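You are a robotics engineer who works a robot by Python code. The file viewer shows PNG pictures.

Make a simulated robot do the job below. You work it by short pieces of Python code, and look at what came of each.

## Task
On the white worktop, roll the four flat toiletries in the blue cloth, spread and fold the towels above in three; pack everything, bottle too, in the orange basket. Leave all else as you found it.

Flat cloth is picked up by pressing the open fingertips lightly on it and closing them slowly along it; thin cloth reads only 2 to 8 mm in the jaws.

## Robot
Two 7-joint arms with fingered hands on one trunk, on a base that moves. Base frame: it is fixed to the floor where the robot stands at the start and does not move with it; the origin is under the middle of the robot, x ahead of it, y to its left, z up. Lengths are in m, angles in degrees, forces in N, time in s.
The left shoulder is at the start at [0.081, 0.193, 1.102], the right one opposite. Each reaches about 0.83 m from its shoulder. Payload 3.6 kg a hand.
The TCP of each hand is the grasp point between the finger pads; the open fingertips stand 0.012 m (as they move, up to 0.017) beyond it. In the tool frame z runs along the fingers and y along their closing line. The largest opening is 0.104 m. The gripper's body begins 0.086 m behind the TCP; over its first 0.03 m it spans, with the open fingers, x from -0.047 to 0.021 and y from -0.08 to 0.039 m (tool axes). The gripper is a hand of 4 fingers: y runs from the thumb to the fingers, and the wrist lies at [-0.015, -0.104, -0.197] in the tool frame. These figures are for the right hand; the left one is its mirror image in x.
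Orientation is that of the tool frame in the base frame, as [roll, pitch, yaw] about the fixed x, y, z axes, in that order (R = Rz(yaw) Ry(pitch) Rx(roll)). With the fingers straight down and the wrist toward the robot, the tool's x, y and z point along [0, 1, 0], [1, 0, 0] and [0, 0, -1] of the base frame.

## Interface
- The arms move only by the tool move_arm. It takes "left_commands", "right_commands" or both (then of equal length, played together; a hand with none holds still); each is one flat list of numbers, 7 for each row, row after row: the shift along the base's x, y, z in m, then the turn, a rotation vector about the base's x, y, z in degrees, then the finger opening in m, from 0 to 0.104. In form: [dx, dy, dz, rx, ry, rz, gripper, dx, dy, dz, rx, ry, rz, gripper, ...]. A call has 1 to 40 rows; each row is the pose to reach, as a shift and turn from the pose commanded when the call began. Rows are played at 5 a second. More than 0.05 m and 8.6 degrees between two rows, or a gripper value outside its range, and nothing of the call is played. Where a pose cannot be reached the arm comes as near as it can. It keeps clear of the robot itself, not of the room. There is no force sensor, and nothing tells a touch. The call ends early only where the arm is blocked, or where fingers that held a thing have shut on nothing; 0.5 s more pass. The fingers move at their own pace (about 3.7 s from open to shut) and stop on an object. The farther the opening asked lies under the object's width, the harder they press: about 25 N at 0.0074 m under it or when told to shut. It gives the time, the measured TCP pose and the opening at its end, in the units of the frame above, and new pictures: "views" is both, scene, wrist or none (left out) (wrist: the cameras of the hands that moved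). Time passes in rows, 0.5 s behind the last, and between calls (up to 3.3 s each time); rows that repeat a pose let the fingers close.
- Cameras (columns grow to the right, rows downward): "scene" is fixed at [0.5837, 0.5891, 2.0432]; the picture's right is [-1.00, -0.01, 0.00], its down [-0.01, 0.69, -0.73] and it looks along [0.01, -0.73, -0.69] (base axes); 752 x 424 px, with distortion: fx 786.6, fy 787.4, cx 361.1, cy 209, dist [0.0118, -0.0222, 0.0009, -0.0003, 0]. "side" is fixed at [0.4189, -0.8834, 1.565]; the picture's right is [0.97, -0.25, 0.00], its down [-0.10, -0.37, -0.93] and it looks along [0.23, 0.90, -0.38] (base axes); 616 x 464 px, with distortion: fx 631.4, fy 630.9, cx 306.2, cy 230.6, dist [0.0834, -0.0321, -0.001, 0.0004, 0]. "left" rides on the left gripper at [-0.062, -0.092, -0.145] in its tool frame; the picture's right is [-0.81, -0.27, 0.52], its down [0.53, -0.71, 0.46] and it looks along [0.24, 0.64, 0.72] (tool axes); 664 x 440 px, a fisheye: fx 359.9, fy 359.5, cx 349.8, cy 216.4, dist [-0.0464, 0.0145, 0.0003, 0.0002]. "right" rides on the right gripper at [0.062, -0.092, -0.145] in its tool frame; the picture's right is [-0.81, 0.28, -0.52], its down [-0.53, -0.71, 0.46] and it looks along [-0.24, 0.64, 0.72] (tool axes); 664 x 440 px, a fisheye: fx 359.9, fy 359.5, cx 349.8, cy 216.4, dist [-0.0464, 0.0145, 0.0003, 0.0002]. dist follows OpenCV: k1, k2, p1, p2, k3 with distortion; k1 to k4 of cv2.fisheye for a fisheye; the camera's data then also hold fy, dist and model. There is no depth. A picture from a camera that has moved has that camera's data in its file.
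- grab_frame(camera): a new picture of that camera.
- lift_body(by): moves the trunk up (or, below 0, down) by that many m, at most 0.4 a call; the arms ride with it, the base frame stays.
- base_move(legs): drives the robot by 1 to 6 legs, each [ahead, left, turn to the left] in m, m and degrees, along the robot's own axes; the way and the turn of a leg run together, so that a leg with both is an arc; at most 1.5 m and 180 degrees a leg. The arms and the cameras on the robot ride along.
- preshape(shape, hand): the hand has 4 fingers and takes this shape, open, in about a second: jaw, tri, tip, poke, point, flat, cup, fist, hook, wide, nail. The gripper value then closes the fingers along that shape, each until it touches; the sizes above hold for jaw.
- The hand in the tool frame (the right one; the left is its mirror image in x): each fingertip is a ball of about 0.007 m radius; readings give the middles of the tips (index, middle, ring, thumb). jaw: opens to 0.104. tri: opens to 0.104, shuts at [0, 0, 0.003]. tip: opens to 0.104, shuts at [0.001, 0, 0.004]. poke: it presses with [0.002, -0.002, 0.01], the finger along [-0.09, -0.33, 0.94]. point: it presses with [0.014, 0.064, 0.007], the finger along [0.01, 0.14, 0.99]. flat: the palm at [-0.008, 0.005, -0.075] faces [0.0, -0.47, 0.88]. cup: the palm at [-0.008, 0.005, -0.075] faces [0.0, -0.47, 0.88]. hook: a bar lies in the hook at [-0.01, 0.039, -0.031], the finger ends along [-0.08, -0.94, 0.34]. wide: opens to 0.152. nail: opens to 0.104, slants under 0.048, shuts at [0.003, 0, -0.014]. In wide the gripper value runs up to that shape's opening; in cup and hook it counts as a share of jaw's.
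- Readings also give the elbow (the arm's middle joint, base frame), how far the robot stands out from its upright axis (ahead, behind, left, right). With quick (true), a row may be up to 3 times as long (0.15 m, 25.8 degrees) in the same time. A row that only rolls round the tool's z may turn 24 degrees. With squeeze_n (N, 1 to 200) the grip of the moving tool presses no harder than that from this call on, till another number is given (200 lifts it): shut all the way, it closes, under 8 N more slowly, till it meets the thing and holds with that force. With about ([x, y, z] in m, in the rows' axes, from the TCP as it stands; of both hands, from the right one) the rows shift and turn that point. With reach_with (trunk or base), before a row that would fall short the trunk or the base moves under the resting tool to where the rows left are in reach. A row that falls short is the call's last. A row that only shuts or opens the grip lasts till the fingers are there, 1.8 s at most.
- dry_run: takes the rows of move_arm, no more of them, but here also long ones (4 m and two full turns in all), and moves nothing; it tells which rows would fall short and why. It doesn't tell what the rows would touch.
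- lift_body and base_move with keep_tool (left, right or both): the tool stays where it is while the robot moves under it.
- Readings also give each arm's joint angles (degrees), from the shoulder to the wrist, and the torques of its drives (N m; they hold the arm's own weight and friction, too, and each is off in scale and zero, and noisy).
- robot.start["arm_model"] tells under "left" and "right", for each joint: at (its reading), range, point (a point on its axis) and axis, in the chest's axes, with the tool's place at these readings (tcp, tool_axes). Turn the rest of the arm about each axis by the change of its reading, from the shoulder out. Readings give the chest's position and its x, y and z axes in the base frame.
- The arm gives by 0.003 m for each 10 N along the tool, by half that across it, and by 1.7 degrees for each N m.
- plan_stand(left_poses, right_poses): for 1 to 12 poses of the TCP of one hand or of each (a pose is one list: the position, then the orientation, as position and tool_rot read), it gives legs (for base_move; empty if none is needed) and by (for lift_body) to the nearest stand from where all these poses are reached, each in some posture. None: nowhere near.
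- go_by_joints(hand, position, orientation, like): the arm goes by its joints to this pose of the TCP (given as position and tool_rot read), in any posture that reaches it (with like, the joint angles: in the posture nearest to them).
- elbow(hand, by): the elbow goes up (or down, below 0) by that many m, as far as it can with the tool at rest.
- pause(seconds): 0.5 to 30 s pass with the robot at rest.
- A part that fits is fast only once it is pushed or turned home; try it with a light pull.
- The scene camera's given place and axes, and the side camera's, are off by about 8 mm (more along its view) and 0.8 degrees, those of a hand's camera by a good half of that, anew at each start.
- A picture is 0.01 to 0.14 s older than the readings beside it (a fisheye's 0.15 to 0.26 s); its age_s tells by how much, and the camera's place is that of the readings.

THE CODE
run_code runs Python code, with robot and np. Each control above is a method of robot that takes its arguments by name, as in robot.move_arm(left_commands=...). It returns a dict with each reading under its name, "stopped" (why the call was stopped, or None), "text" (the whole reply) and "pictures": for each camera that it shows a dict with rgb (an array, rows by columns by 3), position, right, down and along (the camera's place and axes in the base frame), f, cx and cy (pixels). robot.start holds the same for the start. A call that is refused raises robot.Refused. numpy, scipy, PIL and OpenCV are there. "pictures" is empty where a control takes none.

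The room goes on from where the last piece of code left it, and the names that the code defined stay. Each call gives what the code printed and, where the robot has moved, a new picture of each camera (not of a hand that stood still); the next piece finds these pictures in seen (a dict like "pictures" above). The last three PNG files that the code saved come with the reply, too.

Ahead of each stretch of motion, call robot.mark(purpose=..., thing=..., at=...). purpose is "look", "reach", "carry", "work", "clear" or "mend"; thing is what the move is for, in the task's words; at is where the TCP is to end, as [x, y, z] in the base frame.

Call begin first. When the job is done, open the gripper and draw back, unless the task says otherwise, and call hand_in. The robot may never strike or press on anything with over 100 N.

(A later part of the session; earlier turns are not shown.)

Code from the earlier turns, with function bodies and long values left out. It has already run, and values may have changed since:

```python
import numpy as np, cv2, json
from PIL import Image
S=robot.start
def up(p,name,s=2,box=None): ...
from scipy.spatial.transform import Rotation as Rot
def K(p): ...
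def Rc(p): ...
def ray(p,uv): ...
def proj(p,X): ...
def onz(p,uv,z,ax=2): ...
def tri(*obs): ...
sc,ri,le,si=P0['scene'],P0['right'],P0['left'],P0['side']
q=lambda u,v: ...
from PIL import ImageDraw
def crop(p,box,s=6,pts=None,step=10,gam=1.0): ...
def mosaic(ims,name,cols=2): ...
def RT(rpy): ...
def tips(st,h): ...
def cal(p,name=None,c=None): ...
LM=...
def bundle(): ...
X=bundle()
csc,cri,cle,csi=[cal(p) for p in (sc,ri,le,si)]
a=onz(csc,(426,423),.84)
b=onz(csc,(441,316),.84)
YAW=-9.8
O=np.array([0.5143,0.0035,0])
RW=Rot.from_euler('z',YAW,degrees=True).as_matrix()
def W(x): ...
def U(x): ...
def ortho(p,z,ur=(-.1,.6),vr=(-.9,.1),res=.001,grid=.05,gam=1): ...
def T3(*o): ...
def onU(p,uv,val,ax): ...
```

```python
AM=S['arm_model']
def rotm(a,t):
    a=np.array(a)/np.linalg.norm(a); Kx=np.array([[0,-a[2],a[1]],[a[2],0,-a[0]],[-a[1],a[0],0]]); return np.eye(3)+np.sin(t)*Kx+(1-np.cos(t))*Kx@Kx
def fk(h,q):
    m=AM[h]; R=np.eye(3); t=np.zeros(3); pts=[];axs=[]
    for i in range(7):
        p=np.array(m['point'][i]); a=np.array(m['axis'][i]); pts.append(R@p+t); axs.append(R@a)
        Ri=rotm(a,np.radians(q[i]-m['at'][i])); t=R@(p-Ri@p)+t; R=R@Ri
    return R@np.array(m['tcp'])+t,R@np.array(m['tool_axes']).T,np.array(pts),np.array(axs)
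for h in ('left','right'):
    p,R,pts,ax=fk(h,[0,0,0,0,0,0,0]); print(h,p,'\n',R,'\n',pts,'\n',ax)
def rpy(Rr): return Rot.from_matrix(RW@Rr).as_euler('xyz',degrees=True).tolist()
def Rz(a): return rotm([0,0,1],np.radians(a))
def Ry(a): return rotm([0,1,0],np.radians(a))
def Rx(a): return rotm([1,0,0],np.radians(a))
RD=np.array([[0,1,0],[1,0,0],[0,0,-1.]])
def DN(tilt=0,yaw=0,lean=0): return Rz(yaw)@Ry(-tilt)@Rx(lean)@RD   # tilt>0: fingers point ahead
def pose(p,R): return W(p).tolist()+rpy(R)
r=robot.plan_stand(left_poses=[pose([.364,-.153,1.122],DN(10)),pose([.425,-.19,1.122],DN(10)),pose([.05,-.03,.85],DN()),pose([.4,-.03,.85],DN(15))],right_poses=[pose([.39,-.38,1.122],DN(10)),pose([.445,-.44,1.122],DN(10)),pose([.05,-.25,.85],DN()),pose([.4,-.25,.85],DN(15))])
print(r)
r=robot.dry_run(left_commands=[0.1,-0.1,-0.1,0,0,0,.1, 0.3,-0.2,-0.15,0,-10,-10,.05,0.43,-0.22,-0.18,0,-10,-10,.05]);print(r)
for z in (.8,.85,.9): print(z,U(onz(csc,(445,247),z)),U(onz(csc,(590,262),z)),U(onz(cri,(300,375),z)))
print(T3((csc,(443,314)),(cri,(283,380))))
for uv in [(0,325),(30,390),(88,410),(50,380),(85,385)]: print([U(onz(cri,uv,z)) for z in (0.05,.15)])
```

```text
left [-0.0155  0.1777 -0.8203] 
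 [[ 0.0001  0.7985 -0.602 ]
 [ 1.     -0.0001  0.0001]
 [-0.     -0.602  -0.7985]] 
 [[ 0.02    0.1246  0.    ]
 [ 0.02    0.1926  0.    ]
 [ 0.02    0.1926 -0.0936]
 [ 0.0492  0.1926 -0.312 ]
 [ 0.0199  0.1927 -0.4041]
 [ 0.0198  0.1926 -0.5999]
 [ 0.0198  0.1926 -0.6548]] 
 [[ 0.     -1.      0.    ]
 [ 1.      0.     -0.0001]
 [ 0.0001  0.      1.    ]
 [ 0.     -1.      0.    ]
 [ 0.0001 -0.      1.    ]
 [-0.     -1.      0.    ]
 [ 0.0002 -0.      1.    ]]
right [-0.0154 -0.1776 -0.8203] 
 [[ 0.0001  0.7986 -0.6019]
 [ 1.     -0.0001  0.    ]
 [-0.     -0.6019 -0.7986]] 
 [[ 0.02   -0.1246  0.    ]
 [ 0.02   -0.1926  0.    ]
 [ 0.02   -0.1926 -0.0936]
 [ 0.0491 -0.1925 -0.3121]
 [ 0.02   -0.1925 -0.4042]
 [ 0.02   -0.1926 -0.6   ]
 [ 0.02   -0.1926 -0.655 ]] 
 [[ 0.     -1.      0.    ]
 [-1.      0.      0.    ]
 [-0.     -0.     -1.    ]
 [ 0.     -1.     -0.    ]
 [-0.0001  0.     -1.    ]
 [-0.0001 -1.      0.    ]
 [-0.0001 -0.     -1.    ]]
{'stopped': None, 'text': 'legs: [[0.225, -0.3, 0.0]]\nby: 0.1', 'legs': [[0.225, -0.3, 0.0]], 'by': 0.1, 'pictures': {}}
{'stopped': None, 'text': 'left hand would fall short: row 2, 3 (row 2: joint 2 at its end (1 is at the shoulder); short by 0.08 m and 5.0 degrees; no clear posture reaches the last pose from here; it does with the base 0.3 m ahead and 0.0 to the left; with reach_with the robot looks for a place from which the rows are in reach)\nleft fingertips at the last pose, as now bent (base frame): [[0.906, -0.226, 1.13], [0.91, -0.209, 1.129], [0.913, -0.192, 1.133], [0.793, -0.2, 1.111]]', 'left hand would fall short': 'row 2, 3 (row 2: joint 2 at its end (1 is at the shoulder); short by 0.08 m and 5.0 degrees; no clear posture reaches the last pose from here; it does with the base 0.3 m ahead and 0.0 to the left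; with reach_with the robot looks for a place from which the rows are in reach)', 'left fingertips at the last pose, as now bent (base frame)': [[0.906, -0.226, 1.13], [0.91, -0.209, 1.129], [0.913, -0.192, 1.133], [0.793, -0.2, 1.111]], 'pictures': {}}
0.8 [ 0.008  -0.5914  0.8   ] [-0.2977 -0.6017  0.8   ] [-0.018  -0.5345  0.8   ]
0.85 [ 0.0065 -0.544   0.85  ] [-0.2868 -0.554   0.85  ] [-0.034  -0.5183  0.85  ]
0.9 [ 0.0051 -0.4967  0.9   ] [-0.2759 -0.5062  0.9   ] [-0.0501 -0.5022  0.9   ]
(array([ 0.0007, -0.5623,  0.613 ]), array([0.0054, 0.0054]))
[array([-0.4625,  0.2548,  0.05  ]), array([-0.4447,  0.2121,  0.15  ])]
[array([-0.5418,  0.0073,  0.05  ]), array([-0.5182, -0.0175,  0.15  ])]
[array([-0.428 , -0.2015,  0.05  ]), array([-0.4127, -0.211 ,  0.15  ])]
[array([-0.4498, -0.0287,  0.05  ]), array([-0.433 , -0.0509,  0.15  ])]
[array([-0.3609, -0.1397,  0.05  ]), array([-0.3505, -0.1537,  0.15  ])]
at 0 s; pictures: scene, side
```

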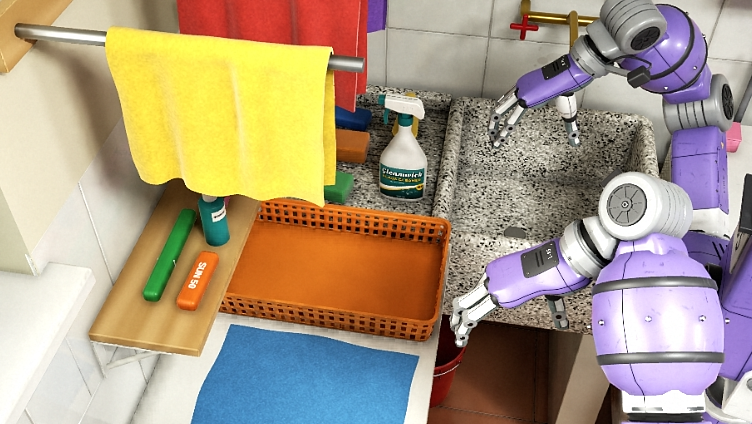

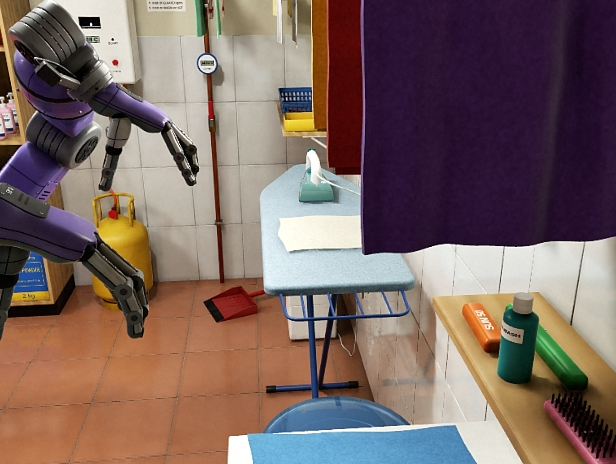

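```python
LIM=np.array(AM['left']['range'])
def fk_fast(h):
    p0,R0,pts,ax=fk(h,[0]*7); return p0,R0,pts,ax
Z0={h:fk_fast(h) for h in ('left','right')}
def fk2(h,q):
    p0,R0,P,A=Z0[h]; R=np.eye(3);t=np.zeros(3);pts=[];axs=[]
    for i in range(7):
        pts.append(R@P[i]+t);axs.append(R@A[i]); Ri=rotm(A[i],np.radians(q[i])); t=R@(P[i]-Ri@P[i])+t; R=R@Ri
    return R@p0+t,R@R0,np.array(pts),np.array(axs)
def ik_all(h,p,R,n=48):
    # p,R in chest frame; returns list of q (deg) within limits, with elbow, wrist
    s=1 if h=='left' else -1
    p0,R0,P,A=Z0[h]; sh=P[1]; wt=R0.T@(P[5]-p0); w=p+R@wt; d=np.linalg.norm(w-sh)
    a=P[3]-sh;b=P[5]-P[3];la=np.linalg.norm(a);lb=np.linalg.norm(b)
    c=(d*d-la*la-lb*lb)/(2*la*lb)
    if abs(c)>1: return []
    off=np.arctan2(a[0],-a[2])-np.arctan2(b[0],-b[2]); q4=np.arccos(c)+off
    if np.degrees(q4)>144: return []
    R4=rotm(A[3],q4); w0=a+R4@b; w0/=np.linalg.norm(w0); wd=(w-sh)/d
    ax=np.cross(w0,wd); Ra=rotm(ax,np.arccos(np.clip(w0@wd,-1,1)))
    out=[]
    for ps in np.linspace(0,2*np.pi,n,endpoint=False):
        Rs=rotm(wd,ps)@Ra
        e=Rot.from_matrix(Rs).as_euler('YXZ',degrees=True)
        f=Rot.from_matrix((Rs@R4).T@R@R0.T).as_euler('ZYZ',degrees=True)
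        wr=lambda x:(x+180)%360-180
        for ee in (e,np.array([wr(e[0]+180),wr(180-e[1]),wr(e[2]+180)])):
            for ff in (f,np.array([wr(f[0]+180),-f[1],wr(f[2]+180)])):
                q=np.array([-ee[0],s*ee[1],s*ee[2],np.degrees(q4),s*ff[0],-ff[1],s*ff[2]])
                if np.all(q>=LIM[:,0]) and np.all(q<=LIM[:,1]): out.append((q,sh+Rs@a,w))
    return out
def chest_of(st): return U(st['chest position']),RW.T@np.array(st['chest axes']).T
def chest_guess(u,v,hd,by):
    f=max(1-by/0.202,0); return np.array([u,v,0])+Rz(hd)@np.array([.0645*f,0,1.113+by]),Rz(hd)@Ry(32.5*f**.6)
def boxd(p,lo,hi):
    d=np.maximum(np.maximum(np.array(lo)-p,p-np.array(hi)),0); return np.linalg.norm(d,axis=-1)
OBS={'shelf':([.327,-.6,1.094],[.5,-.036,1.11]),'table':([0,-.58,.81],[.5,0,.84]),'basket':([.01,-.57,.84],[.455,-.30,.905]),'wall':([.495,-2,0],[1,2,3]),'sink':([-.5,-1.1,.6],[.5,-.55,.87]),
'yel':([.13,-.115,1.385],[.375,-.07,1.6]),'red':([.13,-.305,1.385],[.375,-.265,1.6]),'pur':([.13,-.495,1.385],[.375,-.455,1.6]),'bottle':([.346,-.274,1.11],[.386,-.234,1.222])}
def body(h,p,R,el,w,sh):
    s=1 if h=='right' else -1; T=lambda x:p+R@np.array([s*x[0],x[1],x[2]])
    B=[(sh+(el-sh)*t,.055) for t in (.5,.75,1)]+[(el+(w-el)*t,r) for t,r in ((.25,.055),(.5,.067),(.65,.065),(.82,.045),(1,.05))]
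    B+=[(T([-.015,-.07,-.153]),.04),(T([.062,-.097,-.152]),.022),(T([-.015,-.03,-.11]),.035),(T([-.015,.005,-.08]),.032)]
    return np.array([b[0] for b in B]),np.array([b[1] for b in B])
def clear(B,skip=()):
    r={k:(boxd(B[0],*v)-B[1]).min() for k,v in OBS.items() if k not in skip}; k=min(r,key=r.get); return r[k],k
def sols(h,p,R,ch,skip=()):
    cp,cR=ch; p=np.array(p,float); out=[]
    for q,el,w in ik_all(h,cR.T@(p-cp),cR.T@R):
        B=body(h,p,R,cp+cR@el,cp+cR@w,cp+cR@Z0[h][2][1]); c,k=clear(B,skip)
        m=np.minimum(q-LIM[:,0],LIM[:,1]-q).min(); out.append(dict(q=q,el=cp+cR@el,w=cp+cR@w,c=c,k=k,m=m,B=B))
    return out
def best(h,p,R,ch,skip=(),branch=-1):
    s=[x for x in sols(h,p,R,ch,skip) if branch==0 or x['q'][5]*branch>-10]
    if not s: return None
    return max(s,key=lambda x:min(x['m'],25)+300*min(x['c'],.04)-0.02*np.abs(x['q'][[1,2,4,6]]).sum())
def show(tag,h,p,R,ch,skip=(),branch=-1):
    b=best(h,p,R,ch,skip,branch)
    print(tag,h,'NONE' if b is None else '%s el %s clr %.3f %s m %.0f'%(b['q'].round().astype(int).tolist(),b['el'].round(2),b['c'],b['k'],b['m']))
    return b
ch=chest_of(S)
for h in ('left','right'):
    s=sols(h,U(S[h+'_position']),RW.T@RT(S[h+'_tool_rot']),ch); print(len(s),min(s,key=lambda x:np.abs(x['q']-S[h+'_joint angles']).max())['q'] if s else None)
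def frame(z,y):
    z=np.array(z,float);z/=np.linalg.norm(z);y=np.array(y,float);y-=z*(y@z);y/=np.linalg.norm(y);return np.c_[np.cross(y,z),y,z]
for st in [(-.30,-.16,0,.1),(-.35,-.16,0,.1),(-.28,-.16,0,.16)]:
    ch=chest_guess(*st);print(st)
    show('sun','left',[.364,-.153,1.122],DN(8),ch);show('green','left',[.425,-.18,1.122],DN(8),ch)
    show('brush','right',[.39,-.38,1.122],DN(8),ch);show('tube','right',[.445,-.44,1.122],DN(8),ch)
    for h,v in (('left',-.04),('right',-.24)):
        show('near',h,[.03,v,.852],DN(),ch);show('nearT',h,[.01,v,.85],DN(60),ch);show('far',h,[.41,v,.852],DN(15),ch);show('rollfwd',h,[.25,v,.87],DN(-40),ch)
```

```text
0 None
16 [  52.4153  120.7131   32.6767   97.4418  -59.0745   97.545  -157.1666]
(-0.3, -0.16, 0, 0.1)
sun left [101, 7, -51, 72, 30, -90, 44] el [0.06 0.05 1.17] clr 0.035 yel m 25
green left [119, -2, -81, 38, 58, -67, 44] el [ 0.06 -0.    1.25] clr 0.031 bottle m 21
brush right [90, 19, -20, 72, 25, -90, 12] el [ 0.04 -0.44  1.12] clr 0.052 pur m 25
tube right [101, 9, 6, 42, 4, -77, -11] el [ 0.06 -0.4   1.18] clr 0.024 wall m 32
near left NONE
nearT left [-18, 26, -33, 119, -120, -47, 120] el [-0.41  0.15  0.97] clr 0.047 table m 25
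far left [63, 4, -19, 62, 0, -51, 20] el [-0.02  0.04  0.99] clr 0.055 shelf m 27
rollfwd left [94, 19, -77, 54, 74, -88, 33] el [0.04 0.11 1.12] clr -0.017 shelf m 27
near right [2, -10, -20, 142, -22, -88, 5] el [-0.32 -0.29  0.91] clr 0.020 basket m 2
nearT right [-14, 22, -39, 117, -119, -49, 114] el [-0.4  -0.45  0.95] clr 0.047 table m 27
far right [65, 2, -26, 59, -3, -51, 27] el [-0.01 -0.35  1.  ] clr 0.020 basket m 25
rollfwd right [93, 14, -75, 51, 71, -89, 35] el [ 0.05 -0.4   1.11] clr -0.019 shelf m 26
(-0.35, -0.16, 0, 0.1)
sun left [108, 3, -57, 51, 36, -78, 39] el [0.01 0.02 1.2 ] clr 0.035 yel m 26
green left NONE
brush right [97, 3, 4, 50, 0, -81, -5] el [ 0.01 -0.37  1.16] clr 0.052 pur m 26
tube right NONE
near left [13, -7, -10, 136, -12, -91, 2] el [-0.32 -0.01  0.9 ] clr 0.060 table m 8
nearT left [-9, 25, -32, 117, -112, -44, 115] el [-0.43  0.15  0.94] clr 0.047 table m 27
far left [79, 3, -33, 34, 10, -37, 25] el [-0.02  0.03  1.06] clr 0.055 shelf m 26
rollfwd left NONE
near right [12, -11, -17, 134, -19, -90, 4] el [-0.32 -0.28  0.9 ] clr 0.020 basket m 10
nearT right [-6, 21, -38, 115, -111, -45, 110] el [-0.42 -0.45  0.93] clr 0.047 table m 29
far right [86, 2, -60, 28, 21, -34, 41] el [-0.01 -0.34  1.08] clr 0.020 basket m 25
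rollfwd right NONE
(-0.28, -0.16, 0, 0.16)
sun left [79, 4, -42, 75, 17, -89, 39] el [0.05 0.04 1.16] clr 0.035 yel m 26
green left [100, 0, -73, 45, 44, -67, 46] el [0.07 0.01 1.26] clr 0.031 bottle m 23
brush right [70, 6, 0, 76, 6, -88, -2] el [ 0.03 -0.38  1.13] clr 0.052 pur m 27
tube right [83, 10, 3, 48, 8, -74, -9] el [ 0.05 -0.41  1.19] clr 0.024 wall m 33
near left [-12, -4, -11, 135, -12, -74, 5] el [-0.35  0.    0.98] clr 0.060 table m 9
nearT left [-22, 23, -34, 104, -127, -53, 131] el [-0.39  0.14  1.01] clr 0.047 table m 37
far left [53, 3, -20, 50, -3, -39, 22] el [-0.02  0.04  1.05] clr 0.055 shelf m 26
rollfwd left [72, 12, -56, 46, 52, -89, 25] el [0.03 0.08 1.13] clr -0.017 shelf m 26
near right [-12, -7, -18, 133, -20, -73, 8] el [-0.35 -0.3   0.98] clr 0.020 basket m 11
nearT right [-19, 19, -39, 102, -126, -54, 126] el [-0.39 -0.44  1.  ] clr 0.047 table m 38
far right [57, 3, -34, 47, -3, -39, 36] el [-0.01 -0.35  1.06] clr 0.020 basket m 26
rollfwd right [73, 7, -54, 42, 49, -89, 27] el [ 0.03 -0.37  1.13] clr -0.019 shelf m 26
at 0 s; pictures: none, as the robot has not moved
```

```python
ST={}
def upd(r,pr=True):
    global ST
    ST={k:v for k,v in r.items() if k!='pictures'}
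    if r.get('stopped'): print('STOPPED:',r['stopped'])
    ex=[k for k in r if k not in S and k!='pictures']
    for k in ex: print(k,':',r[k])
    if pr:
        for h in ('left','right'):
            R=RW.T@RT(r[h+'_tool_rot'])
            print(h,U(r[h+'_position']),'z',R[:,2].round(2),'y',R[:,1].round(2),'open',r[h+'_opening'],'q',np.round(r[h+'_joint angles']).astype(int).tolist(),'el',U(r[h+'_elbow']).round(2))
    return r
def mark(purpose,thing,at): robot.mark(purpose=purpose,thing=thing,at=W(at).round(3).tolist())
mark('reach','toiletries',U(S['left_position']))
r=upd(robot.lift_body(by=0.15,keep_tool='both')); print(r['text'])
```

```text
left [-0.094  -0.0095  1.3018] z [-0. -0. -1.] y [ 0.99  0.17 -0.  ] open 0.1038 q [140, 26, -79, 108, 88, -100, 82] el [-0.27  0.26  1.42]
right [-0.1164 -0.3802  1.2807] z [-0.  0. -1.] y [ 0.99  0.17 -0.  ] open 0.1038 q [47, 93, 19, 123, -81, 97, -146] el [-0.37 -0.58  1.29]
time: 2.9
left_position: [0.42, 0.0101, 1.3018]
left_tool_rot: [-179.8, 0.0, 90.0]
left_opening: 0.1038
left_shape: jaw
left_fingertips: [[-0.0058, 0.058, 0.0026], [0.0108, 0.0593, 0.0044], [0.0278, 0.0597, 0.0002], [0.0003, -0.0582, 0.0022]]
left_joint angles: [140.3, 25.6, -78.7, 107.8, 88.4, -100.0, 81.6]
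left_joint torques: [14.48, 1.24, 6.17, -3.68, -0.4, 0.22, 0.05]
left_elbow: [0.289, 0.302, 1.418]
right_position: [0.3349, -0.3513, 1.2807]
right_tool_rot: [-179.9, -0.1, 90.0]
right_opening: 0.1038
right_shape: jaw
right_fingertips: [[0.005, 0.0575, 0.0024], [-0.0114, 0.0589, 0.0041], [-0.0278, 0.0587, -0.0002], [-0.0001, -0.0591, 0.0012]]
right_joint angles: [47.2, 93.0, 19.1, 123.1, -81.4, 97.4, -145.6]
right_joint torques: [4.38, 11.5, 5.07, -1.65, -0.37, -0.7, -0.07]
right_elbow: [0.055, -0.504, 1.294]
trunk travel left (down, up): [-0.484, 0.052]
robot x, y, heading: [-0.0014, 0.0005, 0.3]
stands out: [0.5, 0.26, 0.36, 0.57]
chest position: [0.0239, -0.0001, 1.2642]
chest axes: [[0.9486, 0.0, -0.3164], [0.0, 1.0, 0.0], [0.3164, 0.0, 0.9486]]
at 3 s; pictures: scene, side
```

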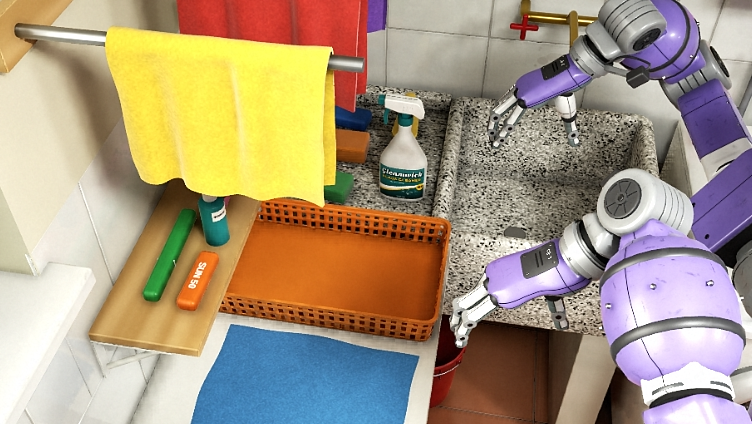

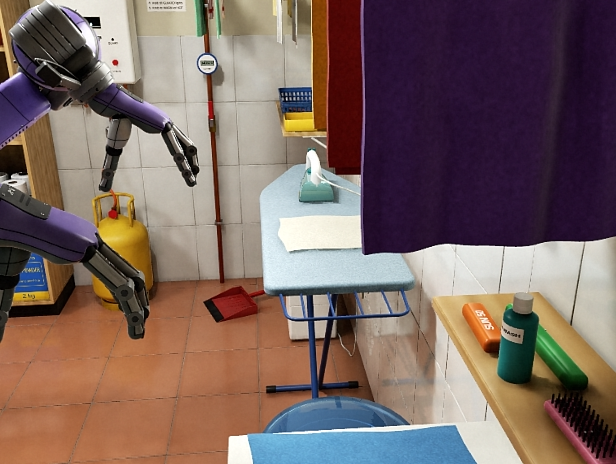

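```python
def chest_at(u,v,hd): return np.array([u,v,0])+Rz(hd)@np.array([.0253,0,1.264]),Rz(hd)@Ry(18.45)
def robot_pose(st):
    x,y,hd=st['robot x, y, heading']; p=U([x,y,0]); return p[0],p[1],hd-YAW
print(robot_pose(ST))
chF=chest_at(-.29,-.16,0); ch=chest_of(ST)
GO={}
for h,p in (('left',[.17,-.13,1.17]),('right',[.17,-.38,1.17])):
    b=show('ready',h,p,DN(25),chF)
    pp,RR,_,_=fk2(h,b['q']); GO[h]=(ch[0]+ch[1]@pp,ch[1]@RR,b['q'])
    q0=np.array(ST[h+'_joint angles'])
    for t in np.linspace(0,1,9):
        pp,RR,pts,_=fk2(h,q0+(b['q']-q0)*t); print('  ',(ch[0]+ch[1]@pp).round(2),(ch[0]+ch[1]@pts[5]).round(2))
show('green','left',[.425,-.18,1.122],DN(8),chF);show('tube','right',[.445,-.44,1.122],DN(8),chF)
for h,v in (('left',-.04),('right',-.24)):
    show('near',h,[.03,v,.852],DN(),chF);show('nearT',h,[.01,v,.85],DN(60),chF);show('far',h,[.41,v,.852],DN(15),chF)
```

```text
(np.float64(-0.5076642247504377), np.float64(-0.09073326241537345), 10.100000000000001)
ready left [110, 31, -80, 135, 35, -106, 91] el [0.04 0.17 1.27] clr 0.097 yel m 9
   [-0.09 -0.01  1.3 ] [-0.2  -0.01  1.5 ]
   [-0.08 -0.    1.28] [-0.2  -0.01  1.47]
   [-0.07  0.01  1.26] [-0.2  -0.01  1.45]
   [-0.06  0.01  1.24] [-0.2  -0.01  1.42]
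   [-0.06  0.02  1.22] [-0.2  -0.01  1.39]
   [-0.05  0.02  1.21] [-0.21 -0.01  1.37]
   [-0.05  0.02  1.19] [-0.22 -0.    1.35]
   [-0.06  0.02  1.18] [-0.23 -0.    1.32]
   [-0.06  0.02  1.17] [-0.24  0.    1.3 ]
ready right [52, 15, 4, 143, 17, -114, 11] el [-0.06 -0.44  1.02] clr 0.080 basket m 1
   [-0.12 -0.38  1.28] [-0.22 -0.41  1.48]
   [-0.11 -0.25  1.32] [-0.2  -0.41  1.44]
   [-0.14 -0.19  1.42] [-0.19 -0.41  1.41]
   [-0.15 -0.22  1.53] [-0.18 -0.39  1.38]
   [-0.11 -0.32  1.56] [-0.17 -0.37  1.36]
   [-0.04 -0.39  1.51] [-0.17 -0.35  1.34]
   [ 0.03 -0.39  1.4 ] [-0.17 -0.33  1.32]
   [ 0.04 -0.32  1.27] [-0.18 -0.3   1.31]
   [-0.02 -0.23  1.17] [-0.19 -0.27  1.3 ]
green left [108, 1, -78, 45, 49, -66, 48] el [0.07 0.01 1.26] clr 0.031 yel m 24
tube right [89, 11, 2, 49, 9, -75, -8] el [ 0.05 -0.41  1.19] clr 0.024 wall m 34
near left [-6, -5, -11, 137, -12, -76, 4] el [-0.35  0.    0.96] clr 0.060 table m 7
nearT left [-17, 23, -34, 107, -126, -52, 130] el [-0.4   0.14  1.01] clr 0.047 table m 37
far left [59, 3, -20, 54, -2, -42, 22] el [-0.02  0.04  1.04] clr 0.055 shelf m 26
near right [-6, -8, -18, 134, -20, -75, 7] el [-0.35 -0.3   0.97] clr 0.020 basket m 10
nearT right [-11, 24, -45, 105, -119, -58, 121] el [-0.37 -0.46  0.99] clr 0.047 table m 39
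far right [62, 3, -33, 51, -3, -42, 35] el [-0.01 -0.35  1.05] clr 0.020 basket m 26
at 3 s; pictures: none, as the robot has not moved
```

```python
for h,p in (('left',[.22,-.14,1.17]),('right',[.22,-.39,1.17])):
    s=[x for x in sols(h,p,DN(35),chF) if x['q'][5]<0]
    b=max(s,key=lambda x:min(x['m'],15)-0.15*np.abs(x['q'][[1,2,4,6]]).sum()); print(b['q'].round(),b['el'],b['m'])
    ch=chest_of(ST)
    pp,RR,_,_=fk2(h,b['q']); pw,Rw=ch[0]+ch[1]@pp,ch[1]@RR
    mark('reach','toiletries',pw)
    try: upd(robot.go_by_joints(hand=h,position=W(pw).tolist(),orientation=rpy(Rw),like=b['q'].tolist()))
    except robot.Refused as e: print('refused',e); break
```

```text
[ 54.  -3. -34. 129. -22. -98.  24.] [-0.045   0.0003  1.0193] 14.683758387667837
left [-0.0087  0.0152  1.1704] z [ 0.56  0.1  -0.82] y [0.81 0.14 0.57] open 0.1038 q [86, 25, -65, 129, 6, -104, 69] el [-0.24  0.26  1.16]
right [-0.1165 -0.38    1.2812] z [-0.  0. -1.] y [0.99 0.17 0.  ] open 0.1038 q [47, 93, 19, 123, -82, 97, -146] el [-0.37 -0.58  1.29]
[ 47.   3.  11. 138.   9. -95.  -6.] [-0.0698 -0.3719  0.999 ] 6.471493354730313
left [-0.0089  0.0154  1.1704] z [ 0.56  0.1  -0.82] y [0.81 0.14 0.57] open 0.1038 q [86, 25, -65, 129, 6, -104, 69] el [-0.24  0.26  1.16]
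right [ 0.0336 -0.231   1.1733] z [ 0.57  0.1  -0.82] y [0.8  0.14 0.58] open 0.1038 q [77, 72, -52, 138, 24, -69, 68] el [-0.27 -0.54  1.21]
at 10 s; pictures: scene, right, left, side
```

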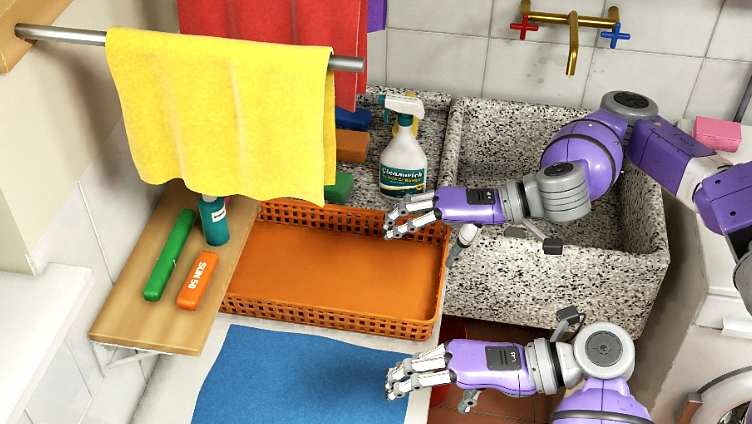

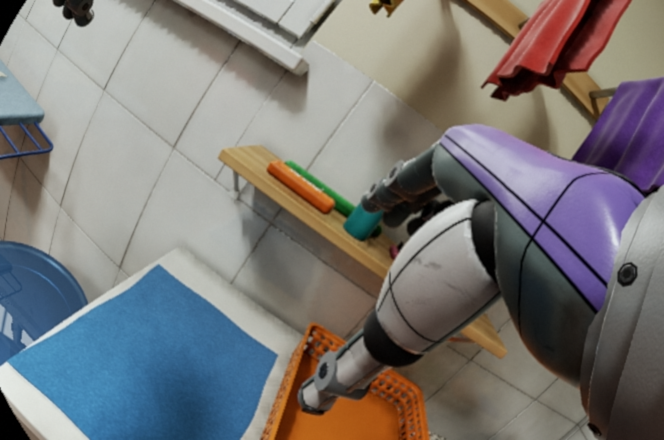

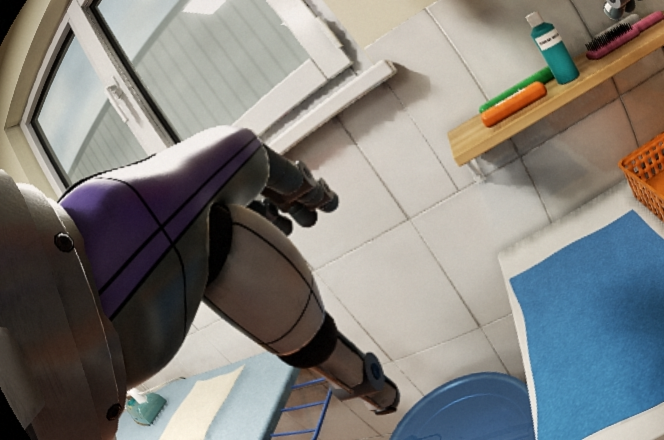

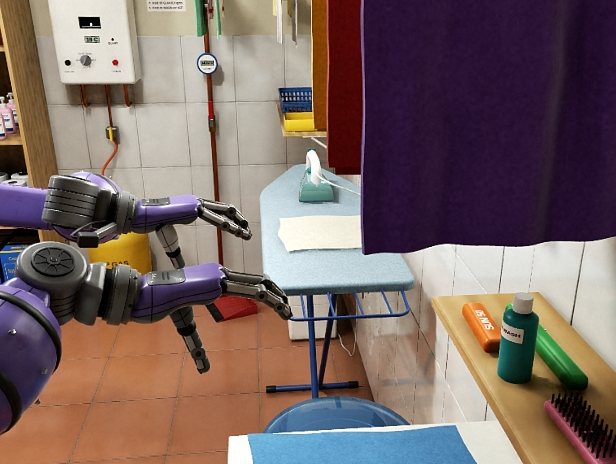

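```python
P1={k:dict(v,name=k) for k,v in seen.items()}; ST1=dict(ST)
print(U(onz(csc,(703,290),.85)),U(onz(csc,(668,262),.85)))
mark('reach','toiletries',[.22,-.14,1.17])
r=upd(robot.base_move(legs=[[0.208,-0.092,-10.1]])); print(robot_pose(ST),ST['stands out'])
```

```text
[-0.502  -0.5177  0.85  ] [-0.4419 -0.5817  0.85  ]
left [ 0.2196 -0.1497  1.1705] z [ 0.57 -0.   -0.82] y [ 0.82 -0.01  0.57] open 0.1038 q [86, 25, -65, 129, 6, -104, 69] el [0.03 0.13 1.16]
right [ 0.2174 -0.3998  1.1735] z [ 0.58 -0.01 -0.82] y [ 0.82 -0.01  0.58] open 0.1038 q [77, 72, -52, 138, 24, -69, 68] el [-0.14 -0.65  1.21]
(np.float64(-0.28413130321982943), np.float64(-0.16811499793475104), -0.1999999999999993) [0.57, 0.26, 0.37, 0.55]
at 12 s; pictures: scene, right, left, side
```

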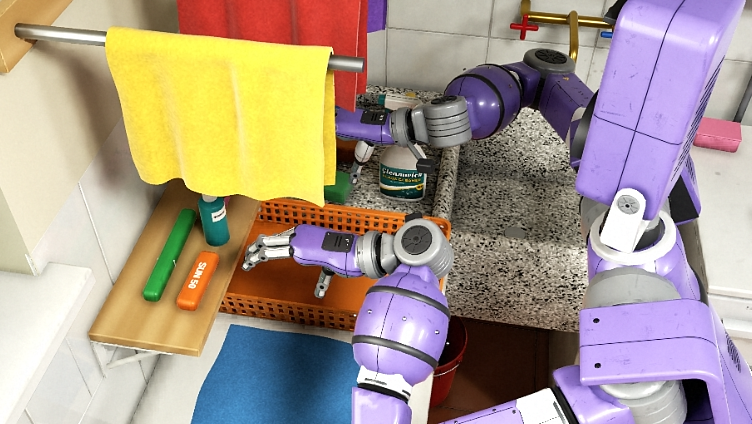

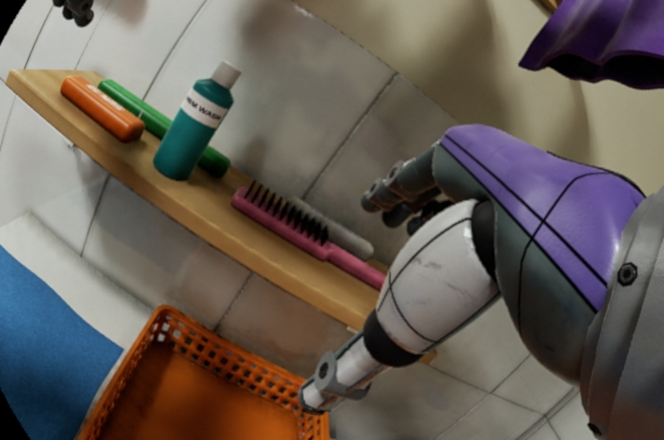

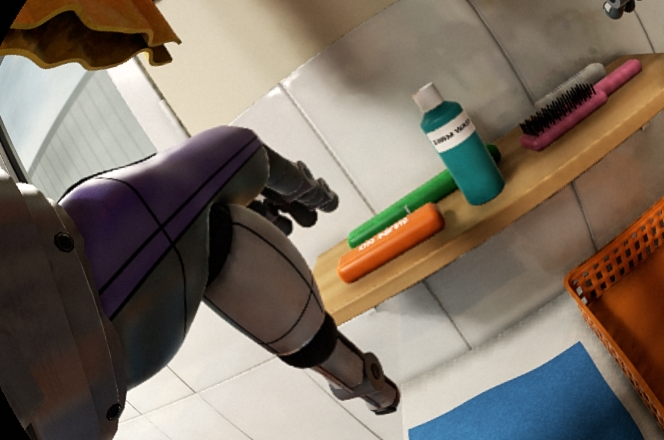

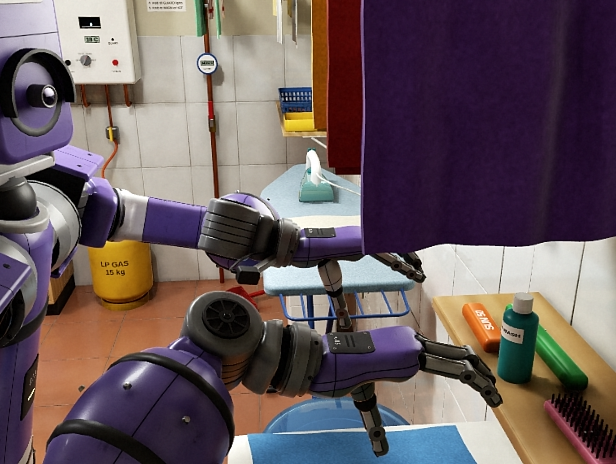

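```python
def snap(): return {k:dict(v,name=k) for k,v in seen.items()}
P2=snap(); ST2=dict(ST); r2,l2=P2['right'],P2['left']
XS=np.array(list(X.values()))
mosaic([crop(r2,(0,50,260,200),3.4,proj(cal(r2),XS)),crop(r2,(210,160,410,310),4.4),crop(l2,(300,70,520,330),3.4,proj(cal(l2),XS)),crop(l2,(500,40,664,170),6)],'a.png')
mosaic([ortho(cal(c),1.125,ur=(.28,.52),vr=(-.65,0),res=.0005) for c in (r2,l2)],'b.png',1)
```

```text
at 12 s; pictures: a.png, b.png
```

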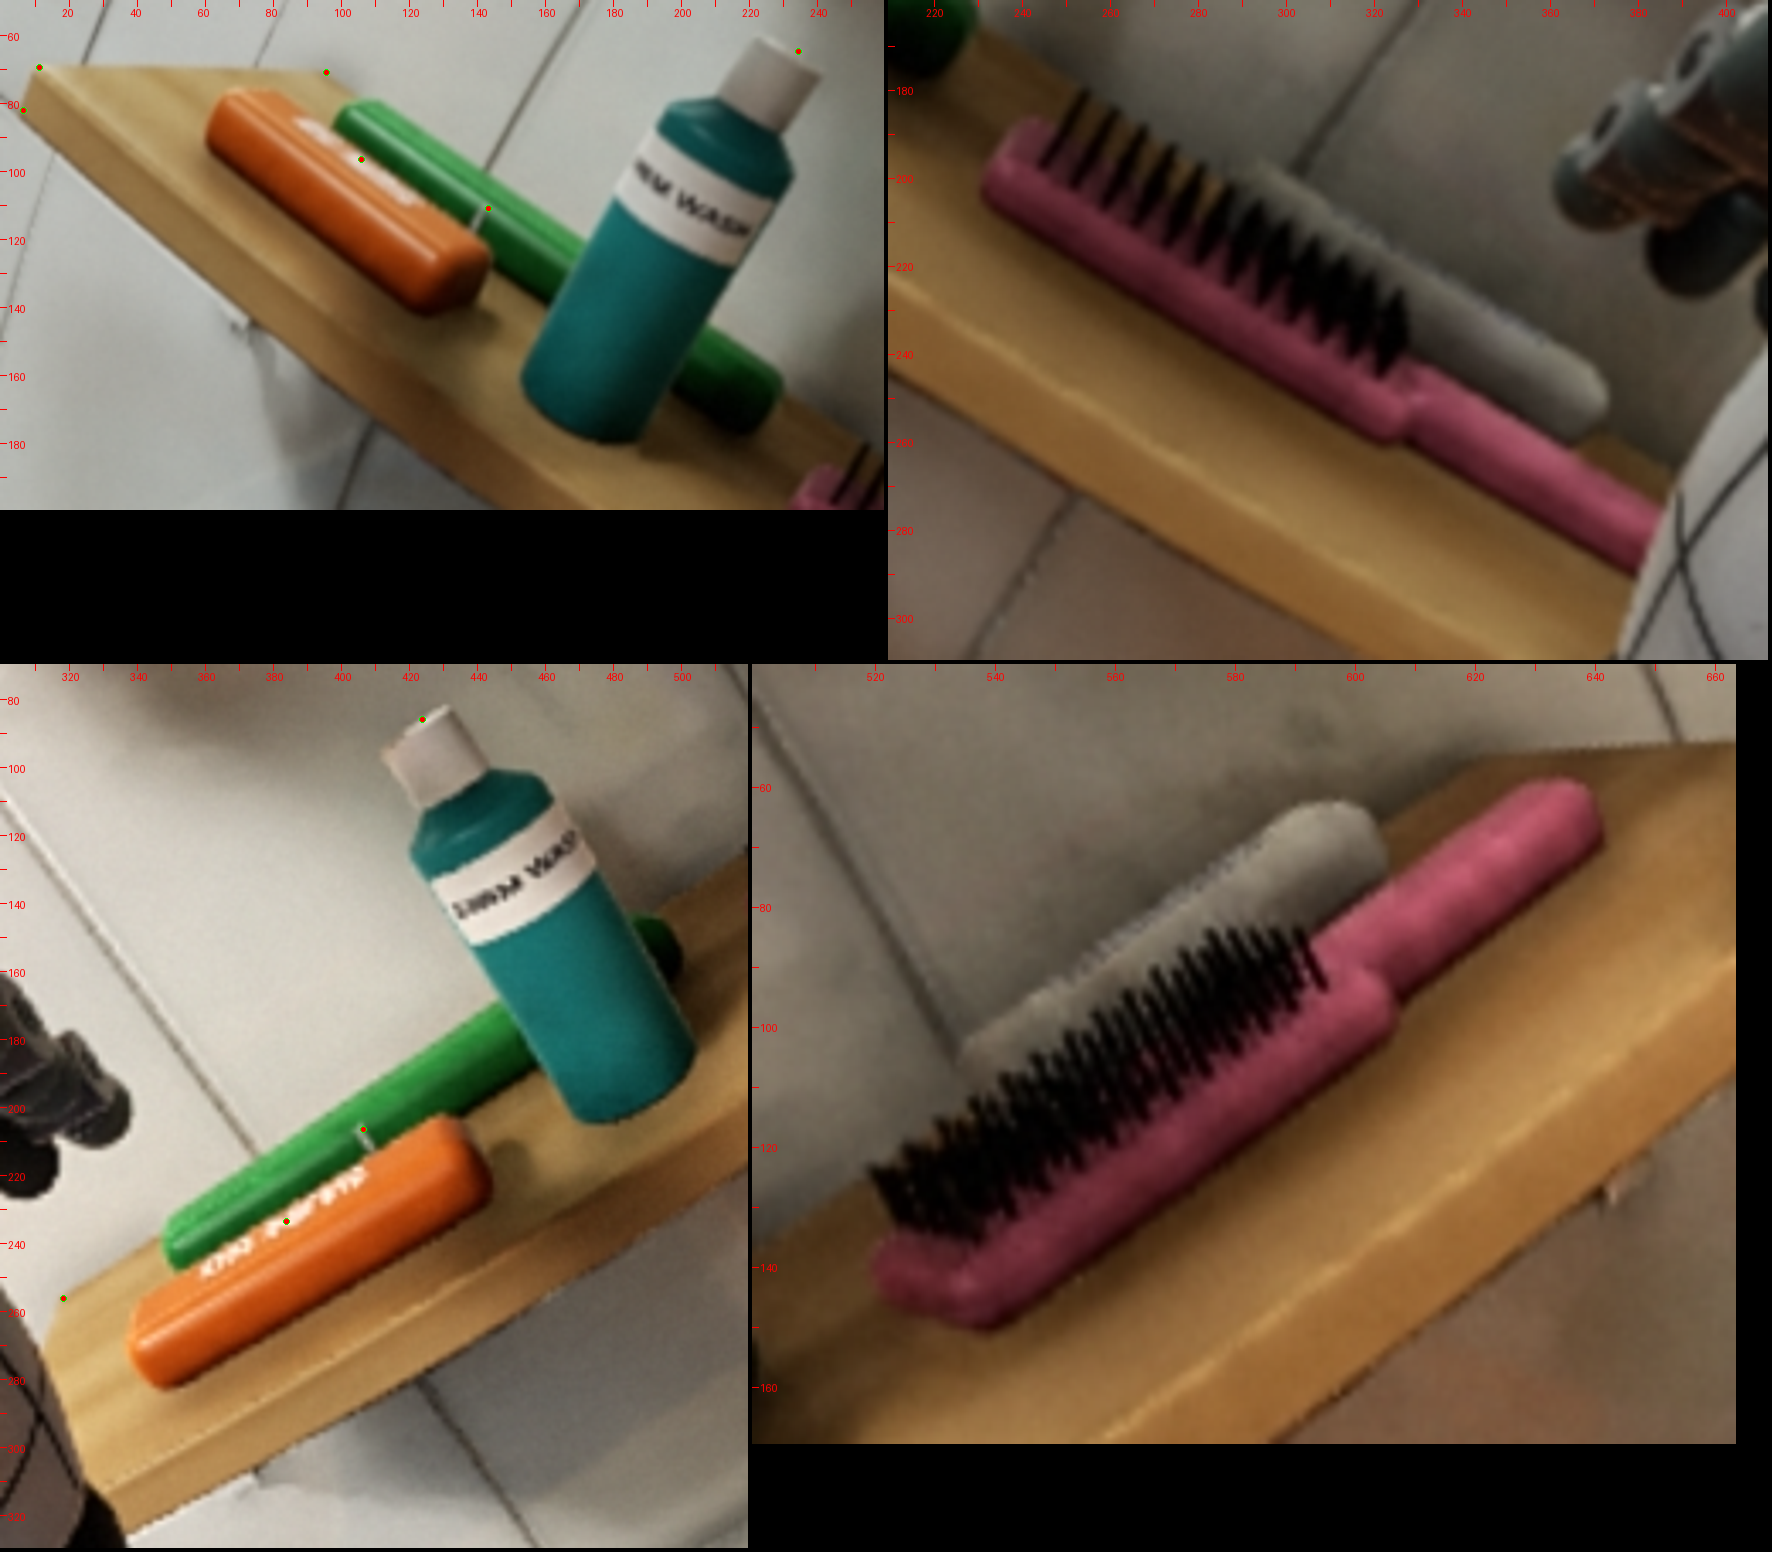

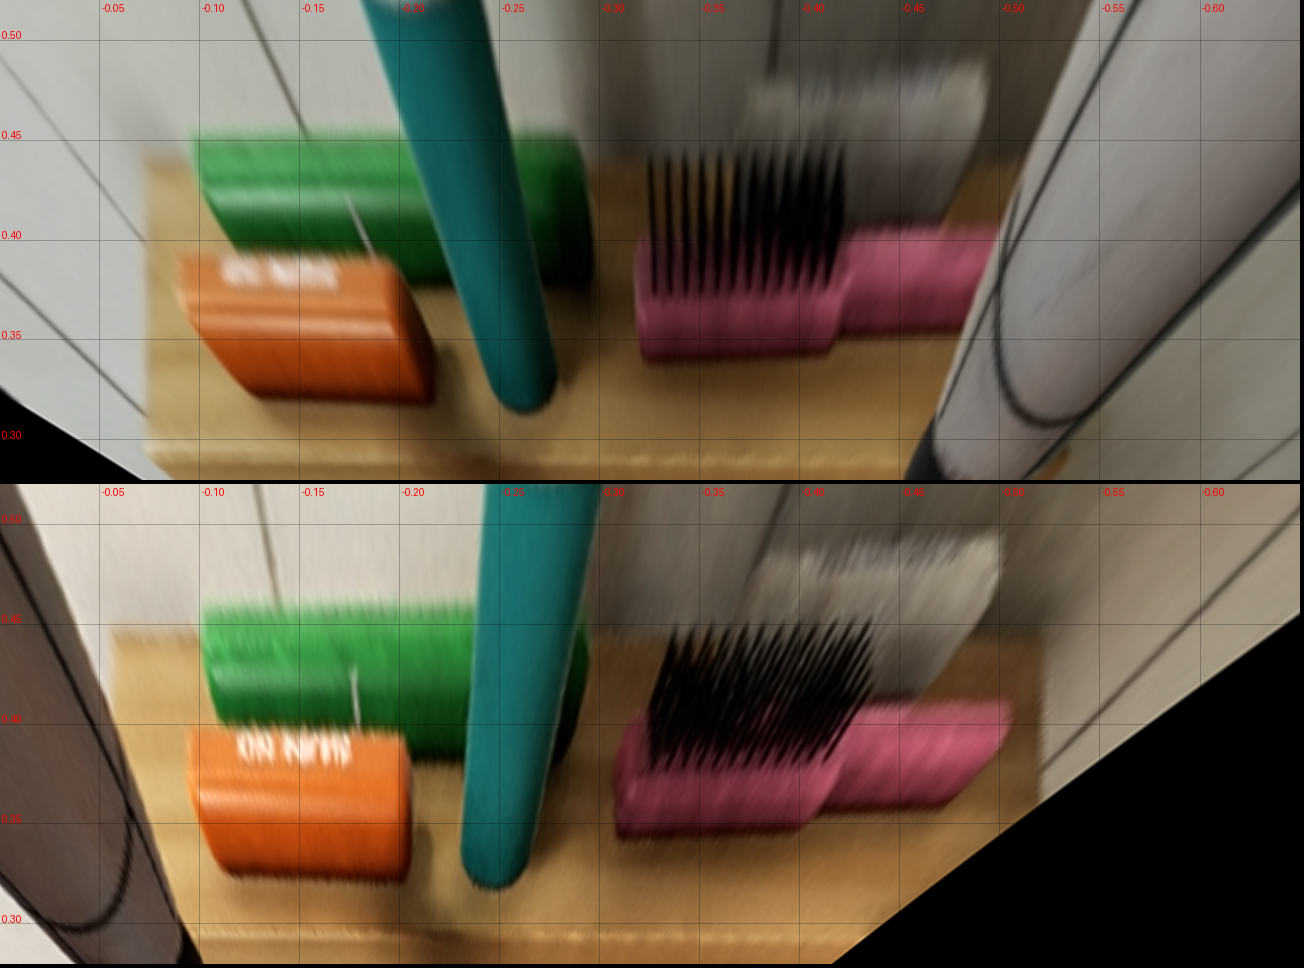

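```python
LM['sNLt']+=[(r2,(11,69.5))]; LM['sFLt']+=[(r2,(94.5,70.5))]; LM['cap']+=[(r2,(232.5,66)),(l2,(422,87))]; LM['gmark']+=[(r2,(142.5,110.5)),(l2,(405.5,206.5))]; LM['sNLb']+=[(r2,(5.5,82))]
LM['cFR']+=[(l2,(580,342)),(r2,(124,349.5))]
X=bundle(); csc,csi=cal(sc),cal(si)
def drawbox(im,p,box,s,c,size,yaw=0,col=(255,255,0)):
    d=ImageDraw.Draw(im); C=np.array([[i,j,k] for i in(-.5,.5) for j in(-.5,.5) for k in(-.5,.5)])*size@Rz(yaw).T+c
    for a in range(8):
        for b in range(a):
            if bin(a^b).count('1')==1:
                uv=(proj(p,W(np.linspace(C[a],C[b],8)))-box[:2]+.5)*s; d.line([tuple(x) for x in uv],fill=col)
IT={'sun':([.3655,-.152,1.1215],[.036,.108,.023],-1),'green':([.425,-.196,1.1215],[.028,.19,.023],0),'bhead':([.391,-.369,1.1165],[.04,.102,.013],0),'bhand':([.394,-.462,1.119],[.02,.085,.018],1),'tube':([.448,-.43,1.123],[.034,.12,.026],2)}
def ov(p,box,s,items=IT,gam=.7):
    im=crop(p,box,s,gam=gam)
    for c,sz,y in items.values(): drawbox(im,cal(p),np.array(box),s,np.array(c),np.array(sz),y)
    return im
mosaic([ov(r2,(210,160,410,310),4.4),ov(l2,(500,40,664,170),5),ov(si,(440,280,616,464),4),ov(ri,(380,70,470,150),8)],'a.png')
mosaic([ov(sc,(130,190,250,320),6),ov(l2,(320,130,520,300),4.4)],'b.png')
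```

```text
scene [-0.0043 -0.0025  0.0105 -0.8402  0.0386  0.2502]
right [-0.0012  0.0007  0.0004  0.2156 -0.0306 -0.3526]
left [ 0.0025 -0.0007  0.0027 -0.3097  0.3703  0.1181]
side [-0.0033  0.0019 -0.0052  0.8754  0.3465  0.4256]
cFR [ 0.846  -0.3393  0.8419] [np.float64(0.7), np.float64(0.6), np.float64(0.7), np.float64(0.5), np.float64(0.9)]
cNR [ 0.4924 -0.2682  0.8421] [np.float64(0.1), np.float64(0.2), np.float64(0.3)]
cFL [ 0.8977 -0.072   0.8418] [np.float64(0.4), np.float64(0.4), np.float64(0.1)]
cNL [ 0.5435 -0.0005  0.8418] [np.float64(0.3), np.float64(0.3), np.float64(0.3)]
tNL [0.5135 0.0038 0.8421] [np.float64(1.0), np.float64(1.0), np.float64(1.0)]
sNLb [ 0.8291 -0.0869  1.0951] [np.float64(0.1), np.float64(0.2), np.float64(0.7), np.float64(0.1), np.float64(0.1)]
sNLt [ 0.8288 -0.0884  1.1097] [np.float64(0.4), np.float64(0.1), np.float64(0.3), np.float64(0.3)]
sFLt [ 0.9936 -0.1166  1.11  ] [np.float64(0.2), np.float64(0.4), np.float64(0.0), np.float64(0.4)]
cap [ 0.8317 -0.308   1.2202] [np.float64(0.3), np.float64(0.5), np.float64(0.8), np.float64(0.6)]
sun [ 0.8467 -0.2087  1.1327] [np.float64(0.3), np.float64(0.3), np.float64(1.1), np.float64(0.3)]
gmark [ 0.8886 -0.2421  1.1281] [np.float64(0.2), np.float64(0.8), np.float64(0.6), np.float64(0.1), np.float64(0.1)]
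[np.float64(0.9), np.float64(0.3), np.float64(0.8), np.float64(0.6), np.float64(0.5), np.float64(0.3), np.float64(1.2), np.float64(1.5), np.float64(0.3), np.float64(2.4), np.float64(2.9), np.float64(1.2), np.float64(1.0)]
at 12 s; pictures: a.png, b.png
```

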